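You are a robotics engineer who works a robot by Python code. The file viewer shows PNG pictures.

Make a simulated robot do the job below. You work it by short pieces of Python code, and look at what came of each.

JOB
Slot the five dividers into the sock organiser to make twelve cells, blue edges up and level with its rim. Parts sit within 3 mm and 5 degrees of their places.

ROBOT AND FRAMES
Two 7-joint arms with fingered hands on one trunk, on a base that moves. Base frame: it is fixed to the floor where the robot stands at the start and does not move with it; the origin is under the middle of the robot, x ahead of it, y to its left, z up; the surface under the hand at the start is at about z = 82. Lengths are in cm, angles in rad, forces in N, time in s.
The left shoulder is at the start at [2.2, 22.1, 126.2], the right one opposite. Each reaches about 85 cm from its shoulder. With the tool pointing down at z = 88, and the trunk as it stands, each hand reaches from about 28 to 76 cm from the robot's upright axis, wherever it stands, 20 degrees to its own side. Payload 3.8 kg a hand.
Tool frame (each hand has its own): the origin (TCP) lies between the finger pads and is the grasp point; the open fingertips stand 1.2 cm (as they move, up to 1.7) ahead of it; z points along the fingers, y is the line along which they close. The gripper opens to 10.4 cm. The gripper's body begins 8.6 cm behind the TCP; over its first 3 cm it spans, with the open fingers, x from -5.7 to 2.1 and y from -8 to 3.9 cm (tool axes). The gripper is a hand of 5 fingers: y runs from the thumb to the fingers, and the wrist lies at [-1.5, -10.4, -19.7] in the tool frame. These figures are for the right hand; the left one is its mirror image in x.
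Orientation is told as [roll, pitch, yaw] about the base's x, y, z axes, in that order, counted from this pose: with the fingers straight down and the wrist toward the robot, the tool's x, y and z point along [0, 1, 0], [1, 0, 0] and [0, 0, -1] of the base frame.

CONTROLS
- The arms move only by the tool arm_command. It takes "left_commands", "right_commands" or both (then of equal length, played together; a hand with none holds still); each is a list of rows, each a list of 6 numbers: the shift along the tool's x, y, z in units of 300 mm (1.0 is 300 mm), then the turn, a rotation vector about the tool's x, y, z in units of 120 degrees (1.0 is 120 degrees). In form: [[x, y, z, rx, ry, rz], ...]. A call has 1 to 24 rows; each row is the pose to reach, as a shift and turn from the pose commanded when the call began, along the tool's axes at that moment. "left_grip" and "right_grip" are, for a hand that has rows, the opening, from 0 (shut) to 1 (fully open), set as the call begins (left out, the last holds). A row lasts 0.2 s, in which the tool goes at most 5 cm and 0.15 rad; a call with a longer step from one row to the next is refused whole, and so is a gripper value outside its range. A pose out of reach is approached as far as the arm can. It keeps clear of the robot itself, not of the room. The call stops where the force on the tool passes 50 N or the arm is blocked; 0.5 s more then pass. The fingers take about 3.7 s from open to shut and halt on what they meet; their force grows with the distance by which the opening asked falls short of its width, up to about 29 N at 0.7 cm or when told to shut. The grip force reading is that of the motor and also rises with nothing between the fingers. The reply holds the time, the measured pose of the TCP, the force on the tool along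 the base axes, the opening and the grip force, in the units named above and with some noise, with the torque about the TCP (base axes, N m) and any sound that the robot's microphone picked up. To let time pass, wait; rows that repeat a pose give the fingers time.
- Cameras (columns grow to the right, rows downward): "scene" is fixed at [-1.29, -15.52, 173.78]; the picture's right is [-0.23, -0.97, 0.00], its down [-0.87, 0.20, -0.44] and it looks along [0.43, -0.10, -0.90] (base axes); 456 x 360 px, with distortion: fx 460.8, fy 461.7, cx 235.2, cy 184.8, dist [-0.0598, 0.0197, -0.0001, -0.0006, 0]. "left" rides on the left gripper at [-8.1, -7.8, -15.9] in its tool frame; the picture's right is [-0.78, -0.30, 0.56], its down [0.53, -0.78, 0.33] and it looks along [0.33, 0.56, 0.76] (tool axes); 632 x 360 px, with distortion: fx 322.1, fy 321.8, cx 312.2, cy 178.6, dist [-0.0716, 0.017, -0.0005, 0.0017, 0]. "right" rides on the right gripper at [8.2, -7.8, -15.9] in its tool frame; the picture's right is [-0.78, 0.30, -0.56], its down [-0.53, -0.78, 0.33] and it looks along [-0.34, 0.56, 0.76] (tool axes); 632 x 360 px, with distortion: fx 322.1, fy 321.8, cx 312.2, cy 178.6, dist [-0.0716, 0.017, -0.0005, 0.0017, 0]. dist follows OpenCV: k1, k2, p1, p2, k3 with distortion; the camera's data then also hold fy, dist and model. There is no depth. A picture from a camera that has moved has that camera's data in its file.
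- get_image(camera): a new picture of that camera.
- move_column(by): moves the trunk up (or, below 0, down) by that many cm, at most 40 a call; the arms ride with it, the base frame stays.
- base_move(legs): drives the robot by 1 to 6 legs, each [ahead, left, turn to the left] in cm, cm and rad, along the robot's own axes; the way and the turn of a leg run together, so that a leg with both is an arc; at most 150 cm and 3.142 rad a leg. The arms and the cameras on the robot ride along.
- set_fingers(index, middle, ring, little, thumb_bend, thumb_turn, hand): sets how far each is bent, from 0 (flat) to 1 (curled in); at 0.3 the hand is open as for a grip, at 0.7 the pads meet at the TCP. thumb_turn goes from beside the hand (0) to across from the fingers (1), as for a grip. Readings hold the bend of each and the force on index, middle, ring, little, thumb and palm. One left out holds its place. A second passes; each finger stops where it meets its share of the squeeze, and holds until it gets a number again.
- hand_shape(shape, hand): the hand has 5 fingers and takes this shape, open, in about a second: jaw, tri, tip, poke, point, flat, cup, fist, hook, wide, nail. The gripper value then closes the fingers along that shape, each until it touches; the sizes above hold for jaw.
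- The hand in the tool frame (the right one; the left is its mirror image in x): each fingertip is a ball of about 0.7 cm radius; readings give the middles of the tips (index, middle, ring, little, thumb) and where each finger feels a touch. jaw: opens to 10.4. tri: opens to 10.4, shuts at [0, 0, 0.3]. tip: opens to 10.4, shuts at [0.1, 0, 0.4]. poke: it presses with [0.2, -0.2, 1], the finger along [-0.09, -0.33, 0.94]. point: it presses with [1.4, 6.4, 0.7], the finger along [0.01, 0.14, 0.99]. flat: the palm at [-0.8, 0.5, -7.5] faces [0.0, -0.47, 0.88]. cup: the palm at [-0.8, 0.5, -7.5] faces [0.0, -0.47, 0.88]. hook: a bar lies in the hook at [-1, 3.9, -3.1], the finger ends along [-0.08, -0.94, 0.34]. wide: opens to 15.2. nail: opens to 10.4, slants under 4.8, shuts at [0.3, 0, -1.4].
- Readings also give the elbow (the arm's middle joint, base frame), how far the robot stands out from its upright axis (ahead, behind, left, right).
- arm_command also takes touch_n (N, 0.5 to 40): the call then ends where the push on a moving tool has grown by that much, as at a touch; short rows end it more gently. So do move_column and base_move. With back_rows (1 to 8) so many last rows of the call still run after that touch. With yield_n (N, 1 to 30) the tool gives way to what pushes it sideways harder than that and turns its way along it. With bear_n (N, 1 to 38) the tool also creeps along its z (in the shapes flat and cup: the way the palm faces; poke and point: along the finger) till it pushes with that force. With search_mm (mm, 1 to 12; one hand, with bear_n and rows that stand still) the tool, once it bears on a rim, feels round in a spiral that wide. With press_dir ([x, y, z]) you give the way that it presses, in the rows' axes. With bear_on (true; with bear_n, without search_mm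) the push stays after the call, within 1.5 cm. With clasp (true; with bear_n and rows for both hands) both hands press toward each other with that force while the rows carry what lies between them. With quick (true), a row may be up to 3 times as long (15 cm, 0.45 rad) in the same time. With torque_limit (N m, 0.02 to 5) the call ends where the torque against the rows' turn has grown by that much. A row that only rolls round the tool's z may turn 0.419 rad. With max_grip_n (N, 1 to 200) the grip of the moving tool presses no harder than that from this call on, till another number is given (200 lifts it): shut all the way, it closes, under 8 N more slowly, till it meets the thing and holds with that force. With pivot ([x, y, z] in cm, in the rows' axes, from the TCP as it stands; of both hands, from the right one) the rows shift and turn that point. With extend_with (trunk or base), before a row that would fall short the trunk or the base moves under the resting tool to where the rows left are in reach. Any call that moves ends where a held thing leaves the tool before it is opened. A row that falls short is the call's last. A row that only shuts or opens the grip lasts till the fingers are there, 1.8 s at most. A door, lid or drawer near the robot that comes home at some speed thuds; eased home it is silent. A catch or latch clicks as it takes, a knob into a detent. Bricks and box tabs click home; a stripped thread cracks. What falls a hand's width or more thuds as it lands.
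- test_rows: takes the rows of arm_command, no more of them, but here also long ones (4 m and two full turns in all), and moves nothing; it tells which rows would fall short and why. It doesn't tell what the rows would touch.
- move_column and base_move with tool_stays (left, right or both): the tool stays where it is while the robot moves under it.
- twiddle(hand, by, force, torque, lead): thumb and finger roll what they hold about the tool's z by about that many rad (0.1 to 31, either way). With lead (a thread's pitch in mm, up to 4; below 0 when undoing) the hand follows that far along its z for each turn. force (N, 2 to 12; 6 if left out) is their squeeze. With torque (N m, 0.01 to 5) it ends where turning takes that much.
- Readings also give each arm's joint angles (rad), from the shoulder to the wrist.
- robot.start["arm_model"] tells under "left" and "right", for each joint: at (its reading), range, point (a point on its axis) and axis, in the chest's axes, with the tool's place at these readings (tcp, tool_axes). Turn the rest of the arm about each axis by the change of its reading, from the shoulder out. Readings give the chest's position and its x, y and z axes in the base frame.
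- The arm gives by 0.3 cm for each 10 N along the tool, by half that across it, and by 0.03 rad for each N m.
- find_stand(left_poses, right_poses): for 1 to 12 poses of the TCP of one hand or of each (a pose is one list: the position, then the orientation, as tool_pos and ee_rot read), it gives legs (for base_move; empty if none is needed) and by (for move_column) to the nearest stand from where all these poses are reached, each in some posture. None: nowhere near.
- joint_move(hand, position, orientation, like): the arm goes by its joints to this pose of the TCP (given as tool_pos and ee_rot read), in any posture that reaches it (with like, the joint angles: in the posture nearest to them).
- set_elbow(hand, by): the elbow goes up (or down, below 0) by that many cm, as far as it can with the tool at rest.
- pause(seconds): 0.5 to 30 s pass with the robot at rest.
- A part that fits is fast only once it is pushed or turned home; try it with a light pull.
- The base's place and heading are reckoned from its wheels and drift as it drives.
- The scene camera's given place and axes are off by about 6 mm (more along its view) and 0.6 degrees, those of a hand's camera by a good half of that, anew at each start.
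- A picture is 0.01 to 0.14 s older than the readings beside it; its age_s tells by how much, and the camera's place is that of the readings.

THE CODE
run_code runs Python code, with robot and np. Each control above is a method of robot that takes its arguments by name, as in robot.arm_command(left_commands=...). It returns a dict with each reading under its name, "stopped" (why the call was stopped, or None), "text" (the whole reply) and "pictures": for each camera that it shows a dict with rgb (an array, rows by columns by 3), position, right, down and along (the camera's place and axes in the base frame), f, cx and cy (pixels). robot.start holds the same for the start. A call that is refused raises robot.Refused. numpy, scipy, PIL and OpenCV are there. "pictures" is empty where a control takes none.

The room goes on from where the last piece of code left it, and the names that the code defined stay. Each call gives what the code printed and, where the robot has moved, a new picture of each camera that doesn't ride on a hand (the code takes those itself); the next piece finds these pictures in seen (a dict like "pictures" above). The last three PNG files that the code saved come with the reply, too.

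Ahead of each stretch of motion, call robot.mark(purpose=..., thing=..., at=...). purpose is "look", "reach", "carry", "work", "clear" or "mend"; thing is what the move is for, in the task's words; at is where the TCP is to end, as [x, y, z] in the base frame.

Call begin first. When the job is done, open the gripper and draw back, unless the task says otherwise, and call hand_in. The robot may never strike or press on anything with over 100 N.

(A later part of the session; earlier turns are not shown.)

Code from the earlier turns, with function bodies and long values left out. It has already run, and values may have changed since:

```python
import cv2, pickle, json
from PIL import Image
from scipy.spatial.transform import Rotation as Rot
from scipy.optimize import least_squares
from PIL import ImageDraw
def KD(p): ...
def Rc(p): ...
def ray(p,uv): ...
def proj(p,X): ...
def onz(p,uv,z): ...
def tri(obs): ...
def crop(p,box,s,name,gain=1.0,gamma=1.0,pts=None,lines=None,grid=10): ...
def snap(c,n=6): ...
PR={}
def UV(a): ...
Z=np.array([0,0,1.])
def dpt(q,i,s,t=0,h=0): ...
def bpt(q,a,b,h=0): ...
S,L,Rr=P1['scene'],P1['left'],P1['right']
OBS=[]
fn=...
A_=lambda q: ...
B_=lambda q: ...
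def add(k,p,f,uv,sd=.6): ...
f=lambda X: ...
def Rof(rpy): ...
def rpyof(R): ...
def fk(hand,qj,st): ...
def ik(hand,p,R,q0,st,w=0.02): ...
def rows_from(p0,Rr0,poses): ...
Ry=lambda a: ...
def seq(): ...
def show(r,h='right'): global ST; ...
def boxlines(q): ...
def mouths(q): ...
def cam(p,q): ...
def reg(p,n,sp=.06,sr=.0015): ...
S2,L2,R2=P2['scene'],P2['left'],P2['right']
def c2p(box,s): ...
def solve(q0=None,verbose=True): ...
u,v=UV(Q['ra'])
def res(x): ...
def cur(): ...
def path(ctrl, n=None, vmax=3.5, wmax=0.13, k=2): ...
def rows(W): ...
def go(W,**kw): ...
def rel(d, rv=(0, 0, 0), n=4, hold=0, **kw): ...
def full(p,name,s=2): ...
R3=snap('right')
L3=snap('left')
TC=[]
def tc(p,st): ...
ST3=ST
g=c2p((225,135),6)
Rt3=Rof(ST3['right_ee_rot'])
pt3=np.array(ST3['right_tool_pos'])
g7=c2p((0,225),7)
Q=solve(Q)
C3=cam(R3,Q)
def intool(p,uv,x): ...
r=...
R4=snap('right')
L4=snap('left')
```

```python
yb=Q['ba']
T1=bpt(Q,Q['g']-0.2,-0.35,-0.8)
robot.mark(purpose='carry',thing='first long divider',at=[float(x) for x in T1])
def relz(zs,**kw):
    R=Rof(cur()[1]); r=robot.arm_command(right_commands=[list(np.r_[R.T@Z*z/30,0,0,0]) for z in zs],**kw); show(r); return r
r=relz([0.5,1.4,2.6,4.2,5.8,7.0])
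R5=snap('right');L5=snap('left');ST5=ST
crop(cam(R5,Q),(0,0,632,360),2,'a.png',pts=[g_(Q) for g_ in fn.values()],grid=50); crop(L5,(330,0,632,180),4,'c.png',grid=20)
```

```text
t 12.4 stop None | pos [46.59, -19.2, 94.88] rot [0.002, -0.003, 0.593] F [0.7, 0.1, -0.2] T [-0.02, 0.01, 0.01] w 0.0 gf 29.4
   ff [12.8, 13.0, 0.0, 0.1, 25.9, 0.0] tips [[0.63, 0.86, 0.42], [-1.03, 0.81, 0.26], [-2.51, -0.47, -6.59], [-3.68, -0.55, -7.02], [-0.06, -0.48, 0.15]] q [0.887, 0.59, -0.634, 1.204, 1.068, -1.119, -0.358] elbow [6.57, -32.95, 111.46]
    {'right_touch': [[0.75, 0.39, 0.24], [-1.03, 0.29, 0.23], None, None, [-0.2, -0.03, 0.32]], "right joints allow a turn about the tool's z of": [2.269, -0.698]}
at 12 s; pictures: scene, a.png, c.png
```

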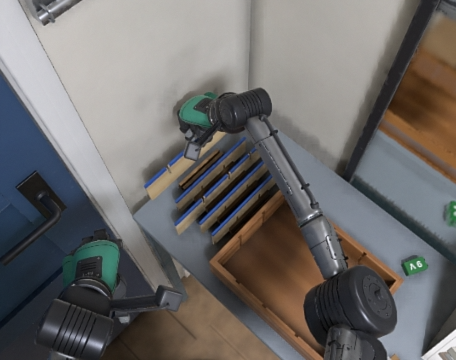

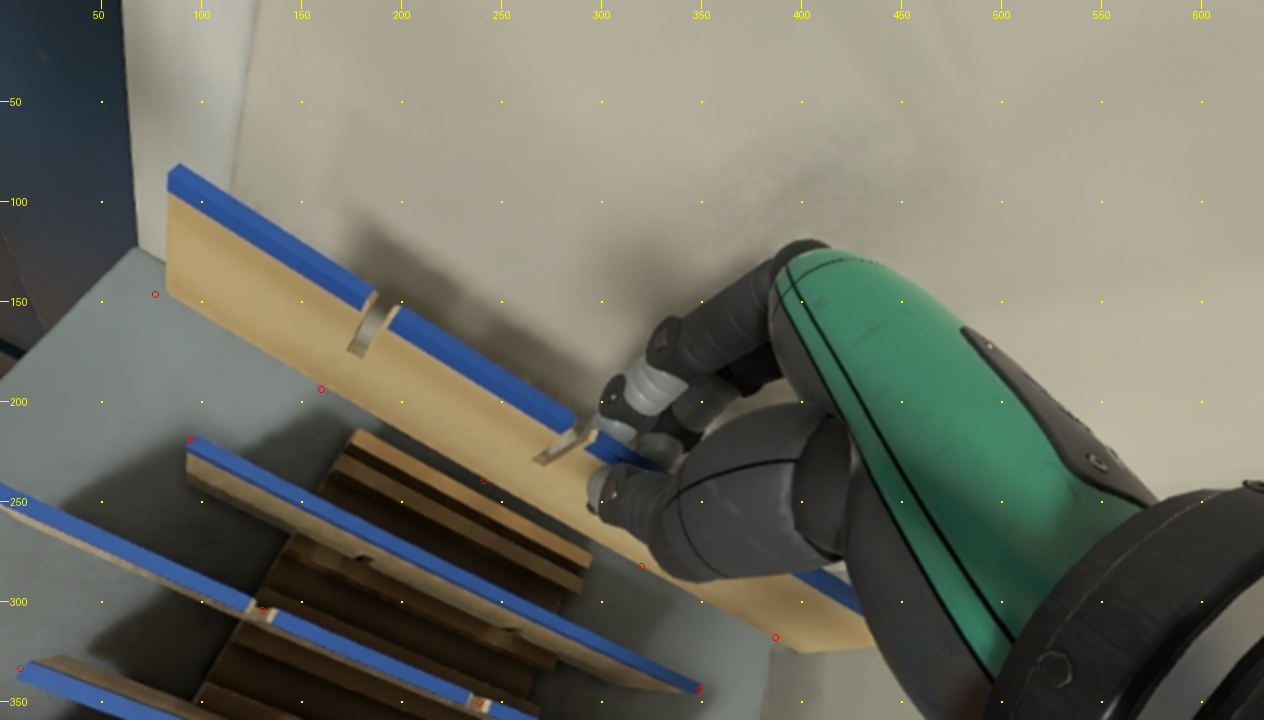

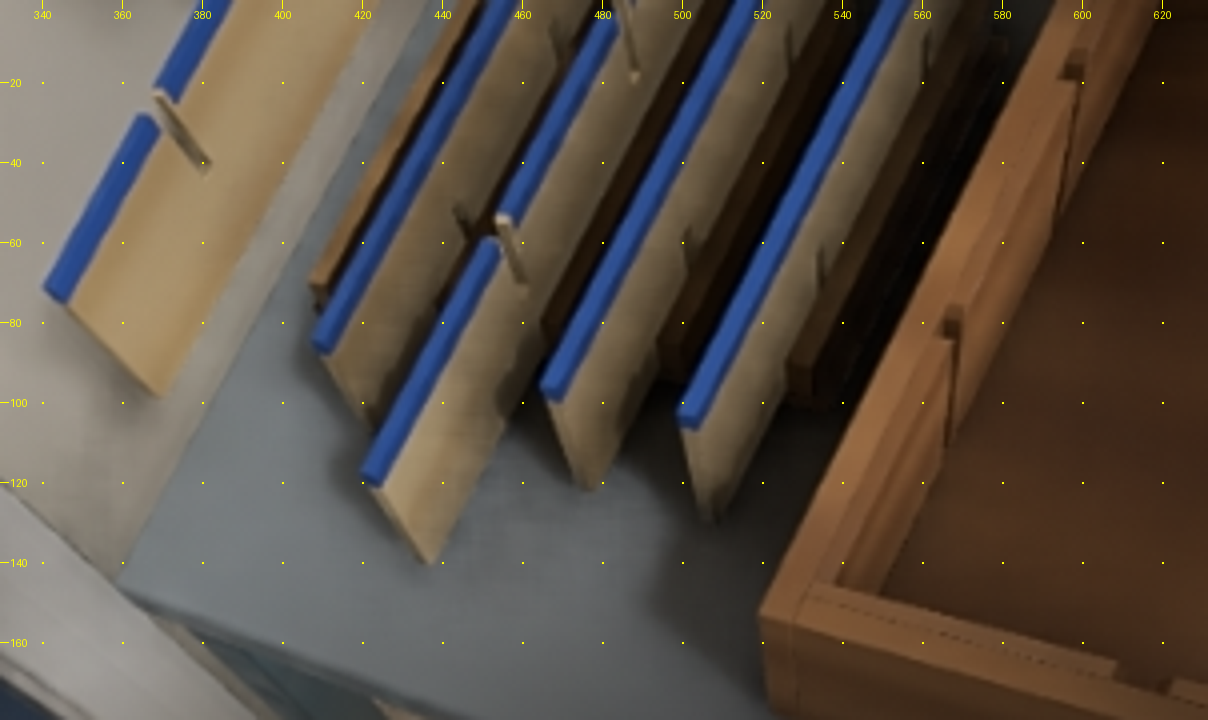

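```python
from scipy.ndimage import map_coordinates, gaussian_filter
from scipy.sparse import lil_matrix
HM=np.zeros((360,632),np.uint8)
cv2.fillPoly(HM,[np.array([(296,205),(300,183),(325,155),(395,115),(440,120),(632,230),(632,360),(460,360),(432,324),(418,288),(345,295),(325,285),(318,272),(290,260),(289,235),(300,227),(322,228),(300,214)])],1)
def nrm(p,uv):
    K,D=KD(p); return cv2.undistortPoints(np.array(uv,float).reshape(-1,1,2),K,D)[:,0]
def find_edge(p,pc,A,B,rng=2.5,mask=None,kind='any',thr=2.5):
    if (((np.array([A,B])-pc['position'])@Rc(pc))[:,2]<3).any(): return None
    e=proj(pc,[A,B]); n=int(np.clip(np.linalg.norm(e[0]-e[1])/1.5,4,150)); X=np.linspace(A,B,n); U=proj(pc,X)
    Xc=(X-pc['position'])@Rc(pc)
    t=np.gradient(U,axis=0); t/=np.linalg.norm(t,axis=1)[:,None]; N=np.c_[-t[:,1],t[:,0]]
    h,w=p['rgb'].shape[:2]; m=rng+1.5; ok=(U[:,0]>m)&(U[:,0]<w-1-m)&(U[:,1]>m)&(U[:,1]<h-1-m)&(np.linalg.norm(Xc[:,:2],axis=1)/Xc[:,2]<1.35)
    if mask is not None: ok&=mask[np.clip(U[:,1].round().astype(int),0,h-1),np.clip(U[:,0].round().astype(int),0,w-1)]==0
    U,N=U[ok],N[ok]
    if len(U)<4: return None
    if 'sm' not in p: p['sm']=gaussian_filter(p['rgb'].astype(float),(.5,.5,0))
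    s=np.arange(-rng-.75,rng+.76,.25); G=U[:,None]+N[:,None]*s[None,:,None]
    V=np.stack([map_coordinates(p['sm'][...,c],[G[...,1],G[...,0]],order=1) for c in range(3)],-1)
    d=V[:,6:]-V[:,:-6]; ss=s[3:-3]
    gm=np.abs(d[...,2]-d[...,0])*.5+np.linalg.norm(d,axis=-1)*.3 if kind=='blue' else np.linalg.norm(d,axis=-1)
    pts=[]
    for i in range(len(U)):
        j=gm[i].argmax()
        if j<1 or j>len(ss)-2 or gm[i,j]<thr*1.5: continue
        lo=max(0,j-5);hi=min(len(ss),j+6); ww=np.clip(gm[i,lo:hi]-.7*gm[i,j],0,None); pts.append(U[i]+N[i]*(ww@ss[lo:hi])/ww.sum())
    if len(pts)<max(4,.4*len(U)): return None
    pts=np.array(pts); x=nrm(p,pts)*p['f']; best=None; rs=np.random.RandomState(0)
    for it in range(40):
        a,b=x[rs.choice(len(x),2,replace=False)]; nn=np.array([a[1]-b[1],b[0]-a[0]]); nn/=np.linalg.norm(nn)+1e-9; k=np.abs((x-a)@nn)<.4
        if best is None or k.sum()>best.sum(): best=k
    if best.sum()<max(4,.4*len(U)): return None
    y=x[best]; c=y.mean(0); dd=np.linalg.svd(y-c)[2][0]; tt=(y-c)@dd
    return np.array([c+dd*tt.min()*.8,c+dd*tt.max()*.8])/p['f'],pts[best],.25+1./best.sum()
EDG={}
def measure(p,q,segs,rng=2.5,mask=None):
    pc=cam(p,q); got=[]
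    for name,fs,kind in segs:
        o=find_edge(p,pc,*fs(q),rng=rng,mask=mask,kind=kind); key=(p['id'],name)
        if o is None: EDG.pop(key,None)
        else: EDG[key]=(p,fs)+o; got.append(name)
    return got
def solve(q0,free=None,pics=None,verbose=True):
    ks=[k for k in PR if free is None or any(k.startswith(x) for x in free)]
    base={k:q0.get(k,PR[k][0]) for k in PR}; x0=np.array([base[k] for k in ks],float); m=np.array([PR[k][0] for k in ks]); sd=np.array([PR[k][1] for k in ks])
    use=lambda p:pics is None or any(p is x for x in pics)
    ob=[o for o in OBS if use(o[1])]; ed=[(k,e) for k,e in EDG.items() if use(e[0])]
    grp={}
    for i,o in enumerate(ob): grp.setdefault(id(o[1]),[]).append(i)
    uv=np.array([o[3] for o in ob],float).reshape(-1,2); s=np.array([o[4] for o in ob]).reshape(-1,1)
    def res(x):
        q=dict(base); q.update(zip(ks,x)); out=np.zeros_like(uv); cc={}; r=[]
        for ii in grp.values(): out[ii]=proj(cam(ob[ii[0]][1],q),[ob[i][2](q) for i in ii])
        for k,(p,fs,xy,pts,sg) in ed:
            if id(p) not in cc: c=cam(p,q); cc[id(p)]=(c['position'],np.array([c['right'],c['down'],c['along']]))
            o,R=cc[id(p)]; A,B=fs(q); a=R@(A-o); b=R@(B-o)
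            n=(a[1]*b[2]-a[2]*b[1],a[2]*b[0]-a[0]*b[2],a[0]*b[1]-a[1]*b[0]); r+=list((xy[:,0]*n[0]+xy[:,1]*n[1]+n[2])/np.hypot(n[0],n[1])*p['f']/sg)
        r=np.r_[((out-uv)/s).ravel(),r]; r=np.sign(r)*np.sqrt(8*(np.sqrt(1+r*r/4)-1))
        return np.r_[r,(x-m)/sd]
    o=least_squares(res,x0,x_scale=sd,ftol=1e-4,diff_step=None); C=np.linalg.inv(o.jac.T@o.jac); q=dict(base); q.update(zip(ks,o.x))
    if verbose:
        print('cost',round(o.cost,1),len(ob),len(ed))
        print(' '.join(f'{k}={q[k]:.3f}({C[i,i]**.5:.3f})' for i,k in enumerate(ks) if k[0]!='p' or free))
        nm=[(x[1].get('id','S'),x[0]) for x in ob]+[k for k,e in ed]
        print('big:',[(k,np.round(o.fun[2*i:2*i+2],1).tolist()) for i,k in enumerate(nm) if np.abs(o.fun[2*i:2*i+2]).max()>2])
    return q
PR.update(hb=(.45,.15),mw=(.9,.15),sw=(.52,.08),eb=(0.02,.03))
def divsegs(tag,P_,long_,sg=1,side=-1):
    # P_(q,s,t,h); side = sign of t of the face that the camera sees; sg=+1: slots at c1..c3 along s
    Lh=lambda q:q['LL' if long_ else 'LS']/2; out=[]
    def spans(q):
        e=[-Lh(q)]
        if long_:
            for c in sorted(sg*q[k] for k in('c1','c2','c3')): e+=[c-q['mw']/2,c+q['mw']/2]
        return np.reshape(e+[Lh(q)],(-1,2))
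    for j in range(4 if long_ else 1):
        out.append((f'{tag}top{j}',lambda q,j=j:tuple(P_(q,s,-side*(q['T']/2+q['eb']),0) for s in spans(q)[j]+[.35,-.35]),'blue'))
        out.append((f'{tag}band{j}',lambda q,j=j:tuple(P_(q,s,side*(q['T']/2+q['eb']),-q['hb']) for s in spans(q)[j]+[.35,-.35]),'blue'))
        for e in (0,1): out.append((f'{tag}cap{j}{e}',lambda q,j=j,e=e:(P_(q,spans(q)[j][e]+(2*e-1)*q['eb'],-side*q['T']*.2,0),P_(q,spans(q)[j][e]+(2*e-1)*q['eb'],side*q['T']*.45,0)),'blue'))
    out.append((tag+'botA',lambda q:(P_(q,-Lh(q)+.4,side*q['T']/2,-q['H']),P_(q,-4.2,side*q['T']/2,-q['H'])),'any'))
    out.append((tag+'botB',lambda q:(P_(q,Lh(q)-.4,side*q['T']/2,-q['H']),P_(q,4.2,side*q['T']/2,-q['H'])),'any'))
    out.append((tag+'botM',lambda q:(P_(q,-2.6,side*q['T']/2,-q['H']),P_(q,2.6,side*q['T']/2,-q['H'])),'any'))
    for e,n in((-1,'A'),(1,'B')): out.append((tag+'end'+n,lambda q,e=e:(P_(q,e*Lh(q),side*q['T']/2,-.9),P_(q,e*Lh(q),side*q['T']/2,-q['H']+.5)),'any'))
    return out
def view(p,q,box,s,name,segs=(),**kw):
    crop(cam(p,q),box,s,name,lines=[fs(q) for n,fs,k in segs],**kw); im=Image.open(name); d=ImageDraw.Draw(im)
    for k,e in EDG.items():
        if e[0] is p:
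            for a,b in e[3]: X=(a-box[0]+.5)*s;Y=(b-box[1]+.5)*s; d.rectangle([X-.5,Y-.5,X+.5,Y+.5],fill='red')
    im.save(name)
def held(tag,c,yaw,sp=.6,sr=.08):
    for i in range(3): PR[f'{tag}_t{i}']=(c[i],sp)
    PR[f'{tag}_r0']=(0,sr);PR[f'{tag}_r1']=(0,sr);PR[f'{tag}_r2']=(yaw,sr)
    cache={}
    def P_(q,s,t=0,h=0):
        k=tuple(q[f'{tag}_r{i}'] for i in range(3))
        if k not in cache: cache.clear(); cache[k]=Rot.from_euler('xyz',k).as_matrix()
        return np.array([q[f'{tag}_t{i}'] for i in range(3)])+cache[k]@[s,t,h]
    return P_
def fill(q): return {k:q.get(k,PR[k][0]) for k in PR}
for p,n in [(L,'pL1'),(Rr,'pR1'),(L2,'pL2'),(R2,'pR2'),(R3,'pR3'),(R5,'pR5'),(L5,'pL5')]: reg(p,n,.09,.002)
H5=held('h5',dpt(Q,1,0,0.1,7),Q['ra']); Q=fill(Q)
add('a',R5,lambda q:H5(q,-q['LL']/2,q['T']/2),(89,81),1); add('b',R5,lambda q:H5(q,-q['LL']/2,-q['T']/2,-q['H']),(82.5,145),1); add('c',R5,lambda q:H5(q,q['LL']/2,-q['T']/2,-q['H']),(400,325.5),1.5)
add('d',R5,lambda q:H5(q,q['c1'],q['T']/2),(193,149),1.5); add('e',R5,lambda q:H5(q,q['c2'],q['T']/2),(293,211),1.5)
add('a',L5,lambda q:H5(q,-q['LL']/2,q['T']/2),(340,71.3),.7); add('b',L5,lambda q:H5(q,-q['LL']/2,-q['T']/2,-q['H']),(369.8,99),.7)
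for o in list(OBS):
    if o[1] is L2: add(o[0],L5,*o[2:4],o[4]*1.3)
Q=solve(Q,['h5','pR5','pL5'],[R5,L5],False)
RK={i:divsegs(f'd{i}',lambda q,s,t,h,i=i:dpt(q,i,s,t,h),i in(1,3),1 if i==1 else -1) for i in range(1,6)}
sH5=divsegs('h',H5,True)
pick=lambda segs,*w:[s for s in segs if any(x in s[0] for x in w)]
for rng in (3,2):
    print(measure(R5,Q,sH5+pick(RK[2]+RK[3]+RK[4],'top','band','cap'),rng,HM))
    measure(R3,Q,pick(RK[1]+RK[2]+RK[3],'top0','top1','band0','band1','cap0','cap1','d1endA','d1botA','d1endB'),2)
    Q=solve(Q,['h5','pR5','pL5','pR3','hb','mw','eb','T','H'],[R5,L5,R3],rng==2)
view(R5,Q,(60,60,450,360),3,'a.png',sH5,grid=0)
```

```text
['htop0', 'hband0', 'hcap00', 'hcap01', 'htop1', 'hband1', 'hcap10', 'hcap11', 'htop2', 'hcap20', 'hband3', 'hbotA', 'hbotB', 'hbotM', 'hendA', 'hendB', 'd2top0', 'd2band0', 'd2cap00', 'd2cap01', 'd3top0', 'd3band0', 'd3cap01', 'd3top1', 'd3band1', 'd3cap10', 'd3cap11', 'd3top2', 'd4top0', 'd4band0', 'd4cap00']
['htop0', 'hband0', 'hcap00', 'hcap01', 'htop1', 'hband1', 'hcap10', 'hcap11', 'htop2', 'hcap20', 'hband3', 'hbotA', 'hbotB', 'hbotM', 'hendA', 'hendB', 'd2top0', 'd2band0', 'd2cap00', 'd2cap01', 'd3top0', 'd3band0', 'd3cap01', 'd3top1', 'd3band1', 'd3cap10', 'd3cap11', 'd3top2', 'd4top0', 'd4cap00']
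cost 25.6 41 51
H=5.917(0.036) T=0.411(0.010) pR3_t0=0.013(0.026) pR3_r0=-0.002(0.001) pR3_t1=-0.057(0.027) pR3_r1=-0.000(0.001) pR3_t2=0.012(0.014) pR3_r2=-0.000(0.001) hb=0.707(0.018) mw=0.825(0.015) eb=0.005(0.005) pR5_t0=-0.006(0.038) pR5_r0=-0.001(0.001) pR5_t1=-0.025(0.038) pR5_r1=0.001(0.002) pR5_t2=-0.017(0.028) pR5_r2=0.000(0.001) pL5_t0=0.030(0.058) pL5_r0=-0.001(0.001) pL5_t1=-0.027(0.054) pL5_r1=0.000(0.001) pL5_t2=0.024(0.051) pL5_r2=0.000(0.001) h5_t0=46.720(0.018) h5_t1=-18.706(0.017) h5_t2=95.688(0.035) h5_r0=-0.069(0.004) h5_r1=-0.028(0.002) h5_r2=-0.997(0.001)
big: []
at 12 s; pictures: a.png
```

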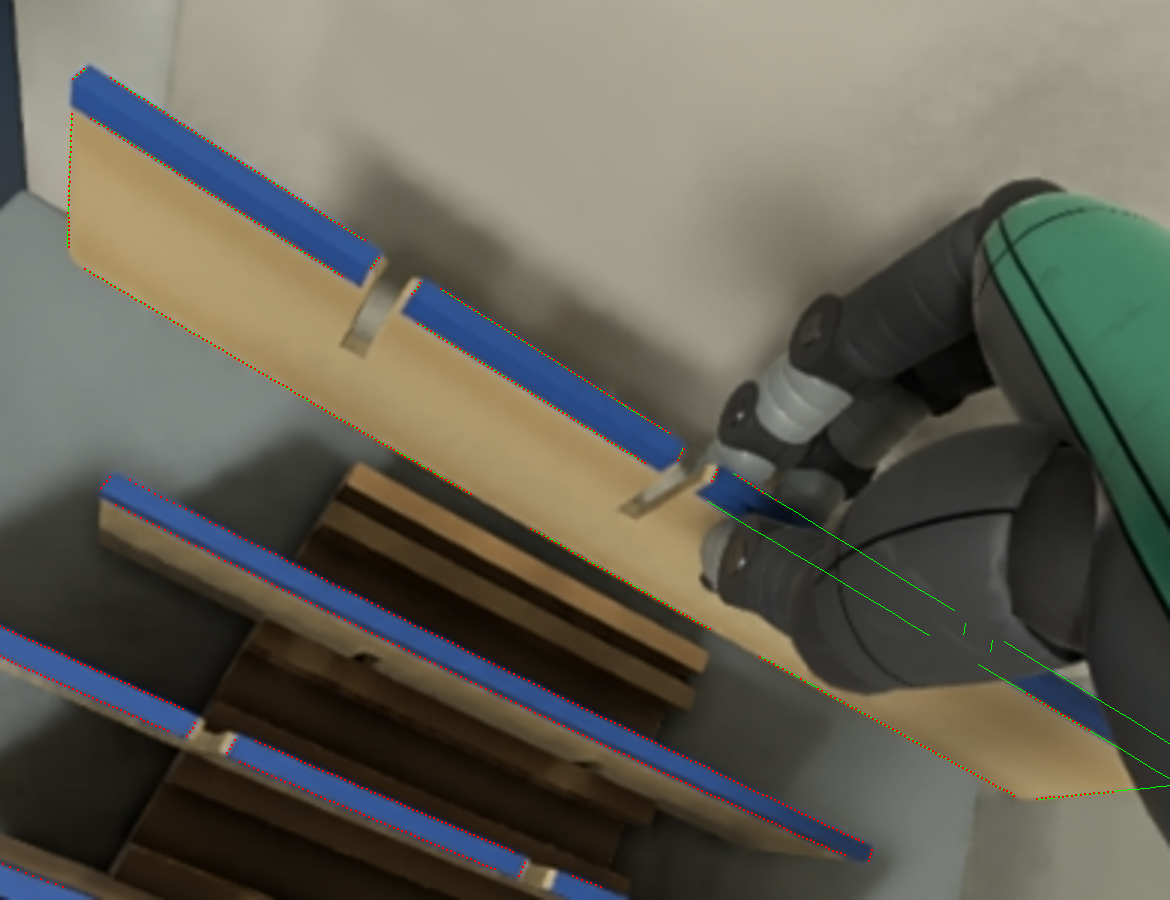

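```python
def boxsegs():
    out=[]
    def sp(q,which):
        if which=='A': e=[-A_(q)+q['gd'],-q['g']-.5,-q['g']+.5,q['g']-.5,q['g']+.5,A_(q)-q['gd']]
        else:
            e=[-B_(q)+q['gd']]
            for k in('c3','c2','c1'): e+=[-q[k]-.5,-q[k]+.5]
            e+=[B_(q)-q['gd']]
        return np.reshape(e,(-1,2))+[.3,-.3]
    for n,s in(('L',1),('R',-1)):
        for j in range(3):
            out.append((f'bo{n}{j}',lambda q,s=s,j=j:tuple(bpt(q,a,s*(B_(q)+q['wall'])) for a in sp(q,'A')[j]),'any'))
            out.append((f'bi{n}{j}',lambda q,s=s,j=j:tuple(bpt(q,a,s*(B_(q)-q['gd'])) for a in sp(q,'A')[j]),'any'))
    for n,s in(('F',1),('N',-1)):
        for j in range(4):
            out.append((f'bo{n}{j}',lambda q,s=s,j=j:tuple(bpt(q,s*(A_(q)+q['wall']),b) for b in sp(q,'B')[j]),'any'))
            out.append((f'bi{n}{j}',lambda q,s=s,j=j:tuple(bpt(q,s*(A_(q)-q['gd']),b) for b in sp(q,'B')[j]),'any'))
    return out
BS=boxsegs()
S['id']='S1';S2['id']='S2'
OBS[:]=[o for o in OBS if not(o[0].endswith('b') and o[0][0] in 'db' and o[0]!='NLb') and not(o[1] is R5)]
print(measure(R2,Q,pick(BS,'boL','boN','biN','boF2','boF3','biF2','biF3')+pick(sum(RK.values(),[]),'top','band'),1.5))
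print(measure(L2,Q,pick(BS,'boL','boN','biN')+pick(sum(RK.values(),[]),'top','band','d3botA'),1.5))
print(measure(S2,Q,pick(BS,'boL','boN','biN','boR','biR','boF3'),1.5))
print(measure(S,Q,pick(BS,'boF'),1.5))
print(measure(Rr,Q,pick(BS,'boL','boF','biF')+pick(sum(RK.values(),[]),'top','band'),1.5))
measure(L5,Q,pick(sH5,'top','band','botA')+pick(BS,'boL','boN','biN')+pick(RK[3]+RK[5],'top','band'),1.5)
import time;t0=time.time()
Q=solve(Q);print(time.time()-t0)
crop(R5,(70,125,110,160),24,'a.png',grid=5)
view(R2,Q,(85,160,305,360),5,'b.png',BS,grid=0)
```

```text
['boL0', 'boL1', 'boL2', 'boF2', 'biF2', 'boF3', 'biF3', 'boN1', 'biN1', 'boN2', 'biN2', 'boN3', 'biN3', 'd1top0', 'd1band0', 'd1top1', 'd1band1', 'd1top2', 'd1band2', 'd1top3', 'd1band3', 'd2top0', 'd2band0', 'd3top0', 'd3band0', 'd3top1', 'd3band1', 'd3top2', 'd3band2', 'd3top3', 'd3band3', 'd4top0', 'd4band0', 'd5top0', 'd5band0']
['boL0', 'boL1', 'boL2', 'boN2', 'boN3', 'biN3', 'd1top0', 'd1band0', 'd1top1', 'd1band1', 'd1top2', 'd1band2', 'd2top0', 'd2band0', 'd3top0', 'd3band0', 'd3top1', 'd3band1', 'd3botA', 'd4top0', 'd4band0', 'd5top0', 'd5band0']
['boL0', 'boL1', 'boL2', 'boR0', 'biR0', 'boR1', 'biR1', 'boR2', 'biR2', 'boF3', 'boN0', 'biN0', 'boN1', 'biN1', 'boN2', 'biN2', 'boN3', 'biN3']
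['boF0', 'boF1', 'boF2', 'boF3']
['boL0', 'boL1', 'boL2', 'boF2', 'biF2', 'boF3', 'biF3', 'd1top0', 'd1band0', 'd1top1', 'd1band1', 'd1top2', 'd1band2', 'd1top3', 'd1band3', 'd2top0', 'd2band0', 'd3top0', 'd3band0', 'd3top1', 'd3band1', 'd3top2', 'd3band2', 'd3top3', 'd3band3', 'd4top0', 'd4band0', 'd5top0', 'd5band0']
cost 77.3 128 177
scene_t0=-0.143(0.284) scene_r0=-0.004(0.003) scene_t1=0.396(0.282) scene_r1=-0.001(0.003) scene_t2=0.539(0.264) scene_r2=-0.000(0.003) left_t0=-0.022(0.139) left_r0=-0.006(0.002) left_t1=-0.302(0.113) left_r1=-0.003(0.002) left_t2=0.280(0.188) left_r2=-0.001(0.002) right_t0=0.123(0.093) right_r0=-0.005(0.002) right_t1=-0.146(0.095) right_r1=-0.002(0.002) right_t2=-0.495(0.210) right_r2=0.003(0.002) rx=40.668(0.184) ry=-22.496(0.168) ra=-0.977(0.003) rz=88.806(0.215) rp=3.398(0.034) LL=27.636(0.096) LS=20.652(0.073) H=5.943(0.039) T=0.415(0.011) c1=-8.016(0.030) c2=-1.521(0.017) c3=5.982(0.028) g=3.403(0.022) bx=18.124(0.139) by=-33.373(0.122) ba=-0.978(0.003) bz=88.974(0.223) wall=0.703(0.022) gd=0.405(0.023) clr=0.073(0.022) tz=82.353(0.259) du1=0.033(0.180) dv1=-0.006(0.078) da1=0.000(0.002) du2=0.009(0.179) dv2=0.003(0.055) da2=-0.000(0.002) du3=-0.004(0.180) dv3=0.003(0.045) da3=0.000(0.002) du4=-0.001(0.179) dv4=0.005(0.055) da4=0.001(0.002) du5=-0.039(0.180) dv5=-0.006(0.078) da5=-0.000(0.002) o_x=0.089(0.099) o_y=0.194(0.107) o_a=0.001(0.002) hb=0.677(0.013) mw=0.831(0.016) sw=0.520(0.080) eb=0.008(0.005) h5_t0=46.680(0.158) h5_t1=-18.693(0.071) h5_t2=95.750(0.203) h5_r0=-0.069(0.004) h5_r1=-0.029(0.002) h5_r2=-0.998(0.003)
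big: []
5.993075370788574
at 12 s; pictures: a.png, b.png
```

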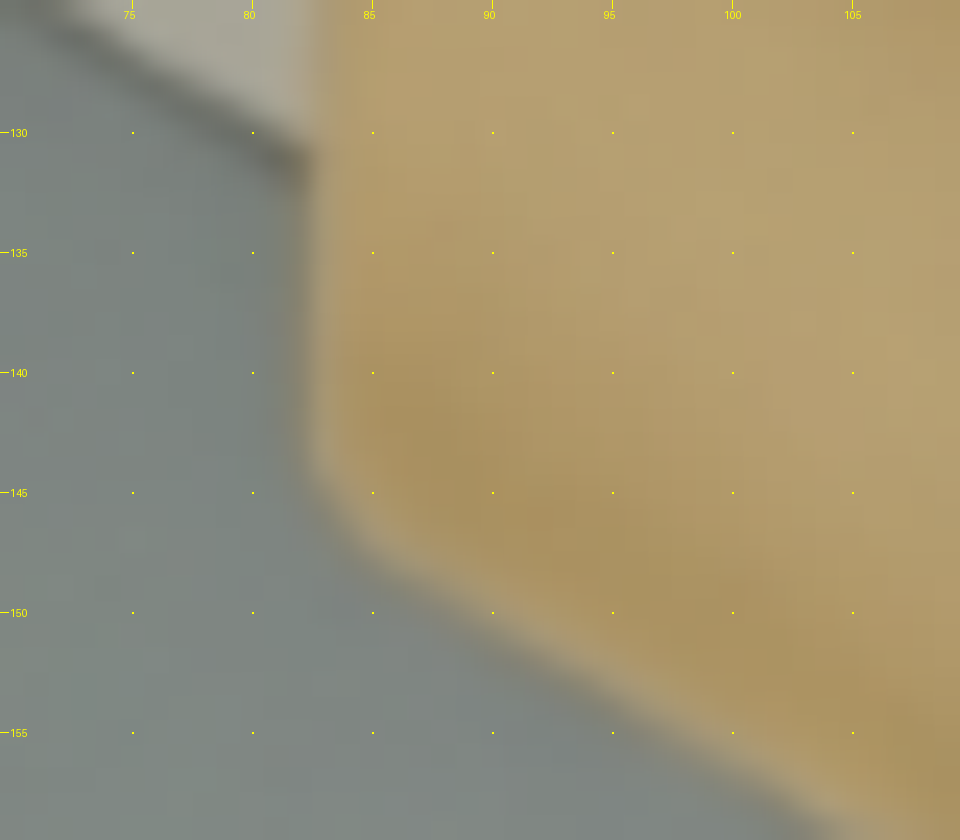

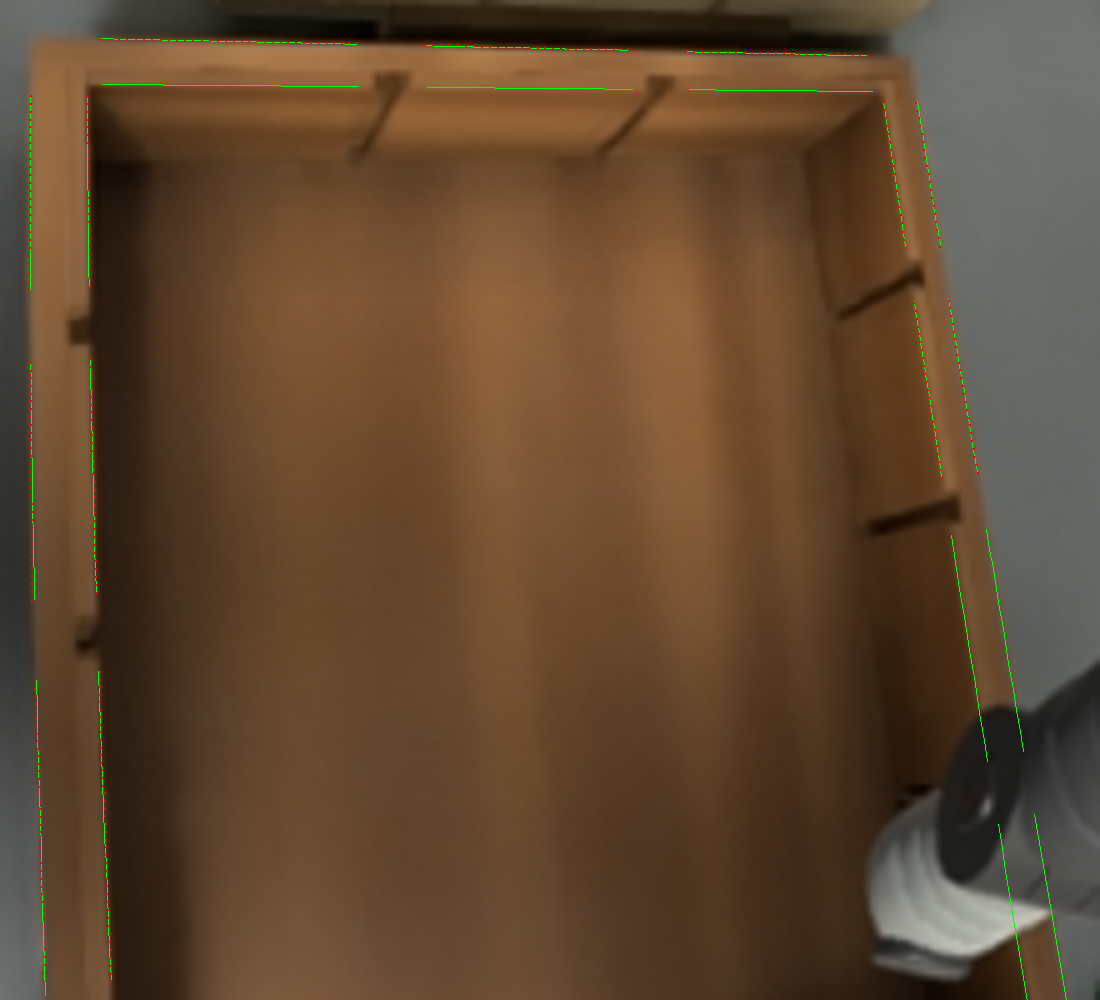

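```python
def hpose(q,tag): return np.array([q[f'{tag}_t{i}'] for i in range(3)]),Rot.from_euler('xyz',[q[f'{tag}_r{i}'] for i in range(3)]).as_matrix()
def hand_for(q,tag,c,yaw):
    p,e=cur(); t,Rd=hpose(q,tag); D=Rot.from_euler('z',yaw).as_matrix()@Rd.T
    return np.r_[c+D@(p-t),rpyof(D@Rof(e))]
tg=hand_for(Q,'h5',bpt(Q,Q['g'],0,Q['H']+1.0),Q['ba']-np.pi/2); print(tg)
p,e=cur()
W=path([np.r_[p+Z*3.5-v*1,e],tg+[0,0,3,0,0,0],tg],n=19)
t=robot.test_rows(right_commands=rows(W))['text'];print(t); print(W[:4])
if t.startswith('every'):
    r=go(W)
    R6=snap('right');L6=snap('left');S6=snap('scene');ST6=ST
    reg(R6,'pR6',.09,.002);reg(L6,'pL6',.09,.002);S6['id']='S6'
    H6=held('h6',bpt(Q,Q['g'],0,Q['H']+1.0),Q['ba']-np.pi/2);Q=fill(Q);sH6=divsegs('h',H6,True)
    view(R6,Q,(0,0,632,360),2,'a.png',sH6+BS,grid=50); view(L6,Q,(480,0,632,180),4,'b.png',sH6+BS,grid=20); view(S6,Q,(200,160,420,360),5,'c.png',sH6,grid=20)
```

```text
[ 19.573 -36.153  95.015   0.03   -0.073  -0.958]
every row is in reach
right fingertips at the last pose, as now bent (base frame): [[20.5, -36.3, 94.7], [19.1, -37.3, 94.8], [16.7, -36.8, 101.5], [15.6, -37.4, 102.0], [19.1, -35.7, 94.8]]
[[ 46.244 -19.425  95.626   0.002  -0.003   0.583]
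 [ 45.075 -20.168  96.602   0.003  -0.006   0.528]
 [ 43.289 -21.295  97.305   0.005  -0.01    0.432]
 [ 41.578 -22.371  97.688   0.007  -0.015   0.336]]
t 16.7 stop None | pos [19.59, -36.06, 94.94] rot [0.028, -0.072, -0.954] F [-0.3, -0.6, 0.0] T [-0.04, -0.01, -0.01] w 0.0 gf 29.0
   ff [14.2, 13.4, 0.1, 0.0, 27.5, 0.0] tips [[0.88, 0.64, 0.3], [-0.74, 0.69, 0.25], [-2.51, -0.47, -6.59], [-3.68, -0.55, -7.02], [0.15, -0.48, 0.33]] q [-0.525, 1.22, 0.213, 2.358, 0.375, -1.543, 1.651] elbow [-16.4, -45.9, 116.71]
    {'right_touch': [[0.89, 0.26, 0.28], [-0.89, 0.31, 0.36], None, None, [0.15, -0.11, 0.32]], "right joints allow a turn about the tool's z of": [1.222, -4.538]}
at 17 s; pictures: scene, a.png, b.png, c.png
```

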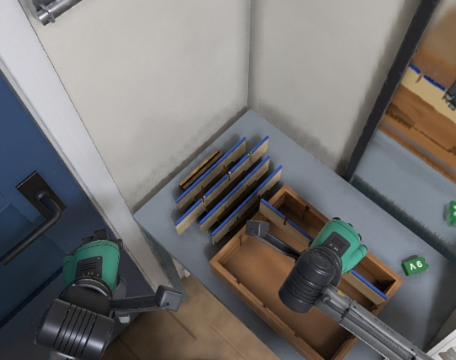

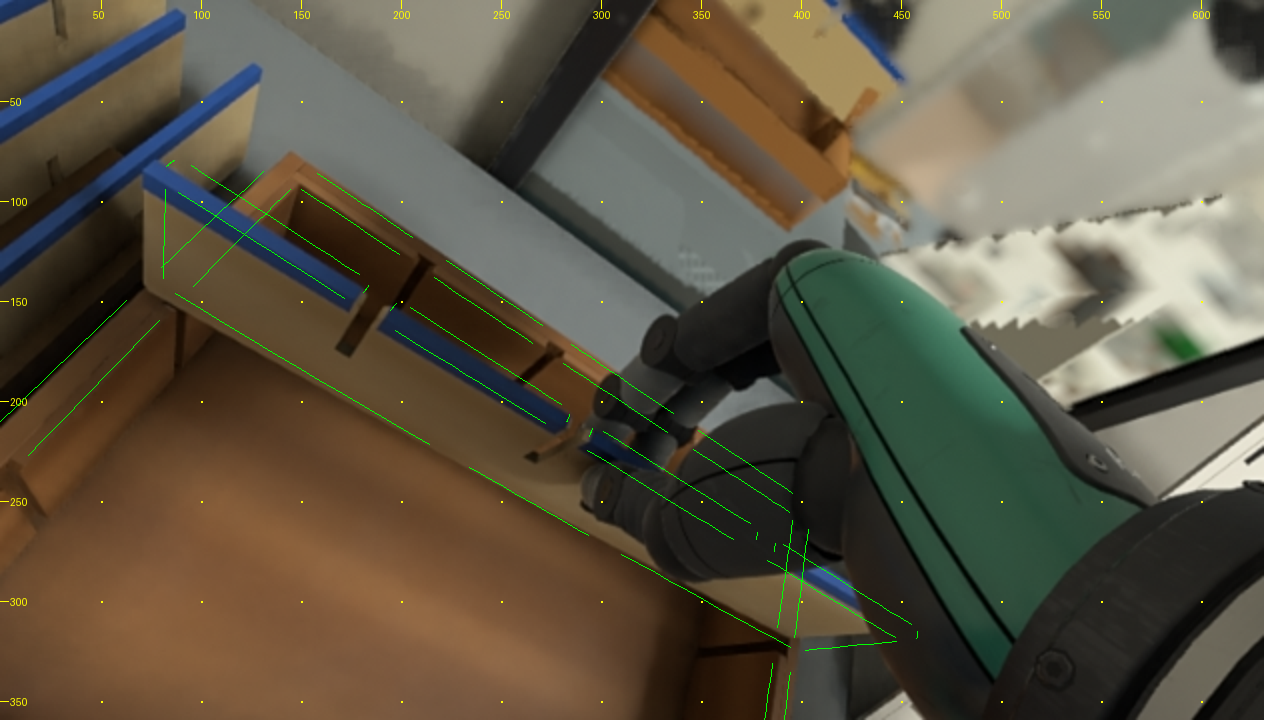

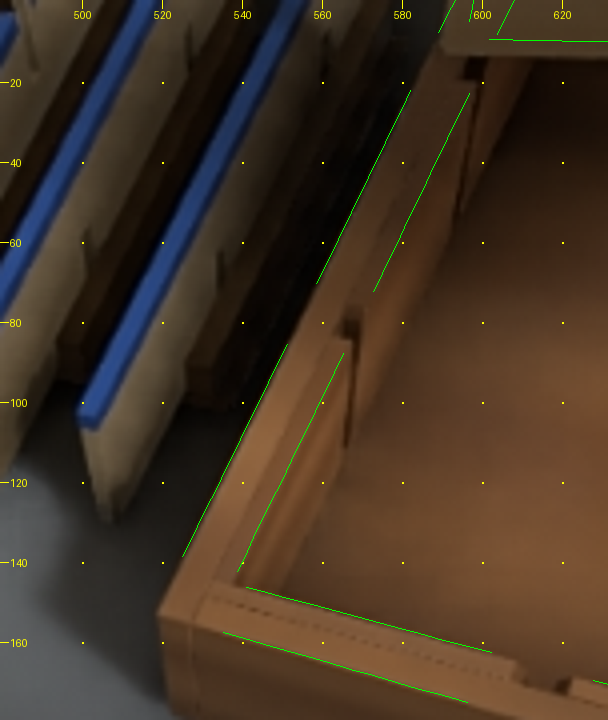

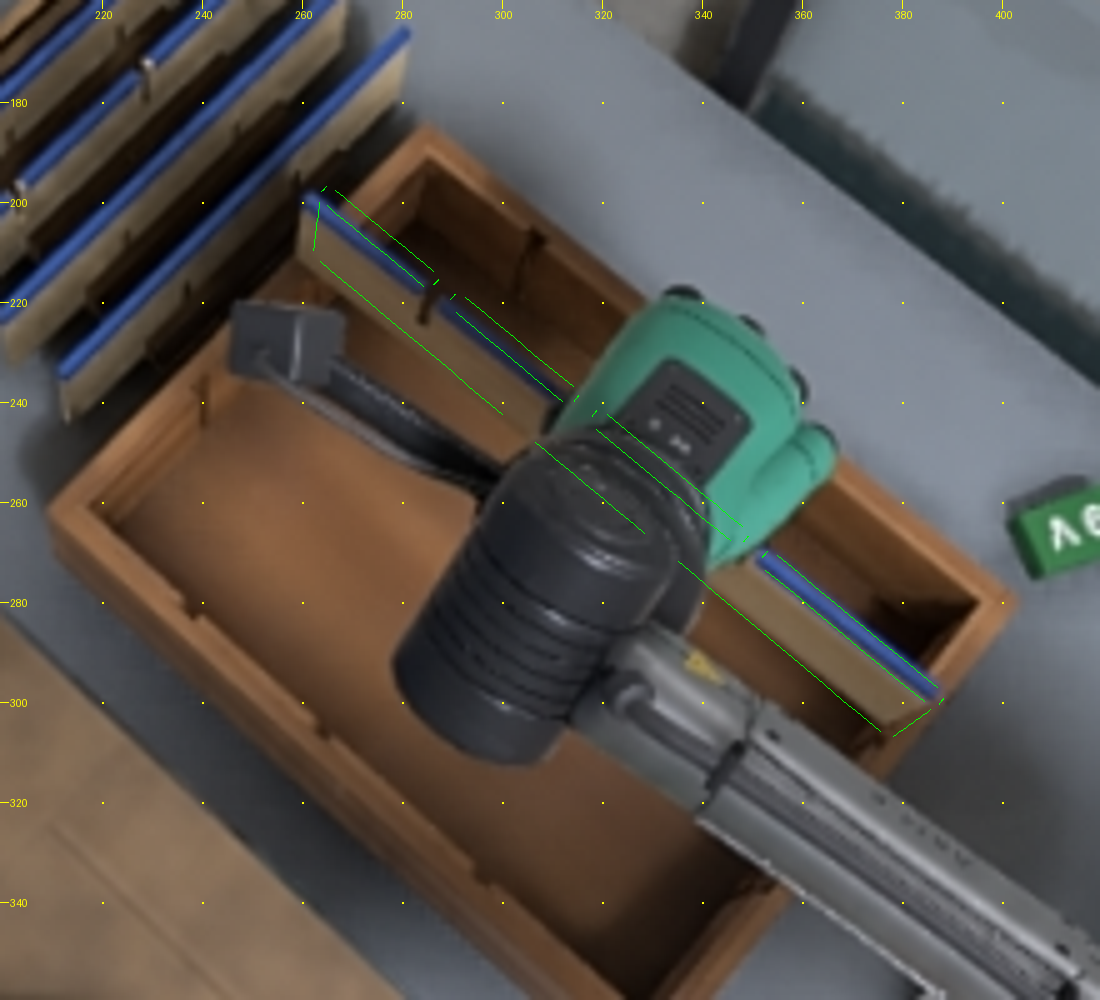

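```python
from scipy.optimize import minimize
def coarse(q,tag,P_,long_,sg,pics):
    # rough pose by matching the blue band
    Lh=q['LL' if long_ else 'LS']/2; e=[-Lh]
    if long_:
        for c in sorted(sg*q[k] for k in('c1','c2','c3')): e+=[c-q['mw']/2,c+q['mw']/2]
    sp=np.reshape(e+[Lh],(-1,2)); pos=[];neg=[]
    for a,b in sp:
        for s in np.arange(a+.15,b-.1,.4):
            pos+=[(s,.1,0),(s,-.2,-.3)]; neg+=[(s,.4,0),(s,-.2,-1.2)]
        for k in range(5): pos+=[(a+.12,-.1,0),(b-.12,-.1,0)]; neg+=[(a-.25,-.1,0),(b+.25,-.1,0)]
    X=np.array(pos+neg); w=np.r_[np.ones(len(pos)),-np.ones(len(neg))]; ks=[f'{tag}_t{i}' for i in range(3)]+[f'{tag}_r{i}' for i in range(3)]
    x0=np.array([q[k] for k in ks]); sc=np.array([1,1,1,.02,.07,.07]); x=np.zeros(6)
    for bl in (6,3,1.2):
        D=[]
        for p in pics:
            a=p['rgb'].astype(float); B=np.clip((a[...,2]-a[...,0])/(a.sum(-1)+10)*8-1,0,1); pc=cam(p,q)
            U=proj(pc,x0[:3]+X@Rot.from_euler('xyz',x0[3:]).as_matrix().T)
            vis=1-map_coordinates(HM,[U[:,1],U[:,0]],order=0) if p['cam']=='right' else np.ones(len(U))
            D.append((pc,gaussian_filter(B,bl if p['cam']!='scene' else bl/3.5),vis))
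        def cost(x):
            y=x0+x*sc; Y=y[:3]+X@Rot.from_euler('xyz',y[3:]).as_matrix().T; c=0
            for pc,B,vis in D: U=proj(pc,Y); c-=(map_coordinates(B,[U[:,1],U[:,0]],order=1)*w*vis).sum()
            return c+2*(x**2).sum()
        x=minimize(cost,x,method='BFGS',options=dict(eps=.01,maxiter=40)).x
    q=dict(q); q.update(zip(ks,x0+x*sc)); return q
def inbox(q,X):
    u_,v_=UV(q['ba']); d=X-bpt(q,0,0); return np.array([d@u_,d@v_,d[2]])
def report(q,tag,P_,long_,c,yaw):
    Lh=q['LL' if long_ else 'LS']/2
    for s in(-Lh,Lh): print('  end',round(s,1),'bottom',inbox(q,P_(q,s,0,-q['H'])),'top',inbox(q,P_(q,s,0,0)))
    print('  centre top',inbox(q,P_(q,0,0,0)),'bottom',inbox(q,P_(q,0,0,-q['H'])),'want',np.round(c,3),'roll,pitch,dyaw',np.round([q[tag+'_r0'],q[tag+'_r1'],q[tag+'_r2']-yaw],4))
Q=coarse(Q,'h6',H6,True,1,[R6,S6])
L6['id']='pL5'; 
for k in ['position','right','down','along']: L6[k]=L5[k]
for rng in (3.5,2,1.5):
    measure(R6,Q,sH6+pick(BS,'boL0','boL1','biL1','boF3','biF3','boF2','biF2','boR1','biR1')+pick(RK[5]+RK[4],'top','band'),rng,HM)
    measure(S6,Q,pick(sH6,'top0','top3','band0','band3','botA','botB','endA','endB'),1.3)
    measure(L6,Q,pick(sH6,'botA'),rng)
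    Q=solve(Q,['h6','pR6'],[R6,S6,L6],rng==1.5)
report(Q,'h6',H6,True,[Q['g'],0],Q['ba']-np.pi/2)
view(R6,Q,(0,20,450,360),3,'a.png',sH6+BS,grid=0,gamma=.6)
crop(R6,(55,120,125,195),12,'b.png',gamma=.5,grid=5);crop(R6,(340,290,440,350),10,'c.png',gamma=.5,grid=5)
```

```text
cost 27.1 0 37
pR6_t0=-0.145(0.034) pR6_r0=0.002(0.001) pR6_t1=0.084(0.024) pR6_r1=-0.003(0.001) pR6_t2=0.045(0.016) pR6_r2=0.000(0.001) h6_t0=20.020(0.018) h6_t1=-35.903(0.017) h6_t2=95.869(0.023) h6_r0=0.024(0.002) h6_r1=0.032(0.002) h6_r2=-2.507(0.001)
big: [(('pL5', 'hbotA'), [2.8, 2.9])]
  end -13.8 bottom [ 2.707 14.152  1.394] top [ 2.575 13.958  7.332]
  end 13.8 bottom [  3.871 -13.446   0.519] top [  3.739 -13.639   6.457]
  centre top [3.157 0.159 6.895] bottom [3.289 0.353 0.956] want [3.403 0.   ] roll,pitch,dyaw [0.024 0.032 0.042]
at 17 s; pictures: a.png, b.png, c.png
```

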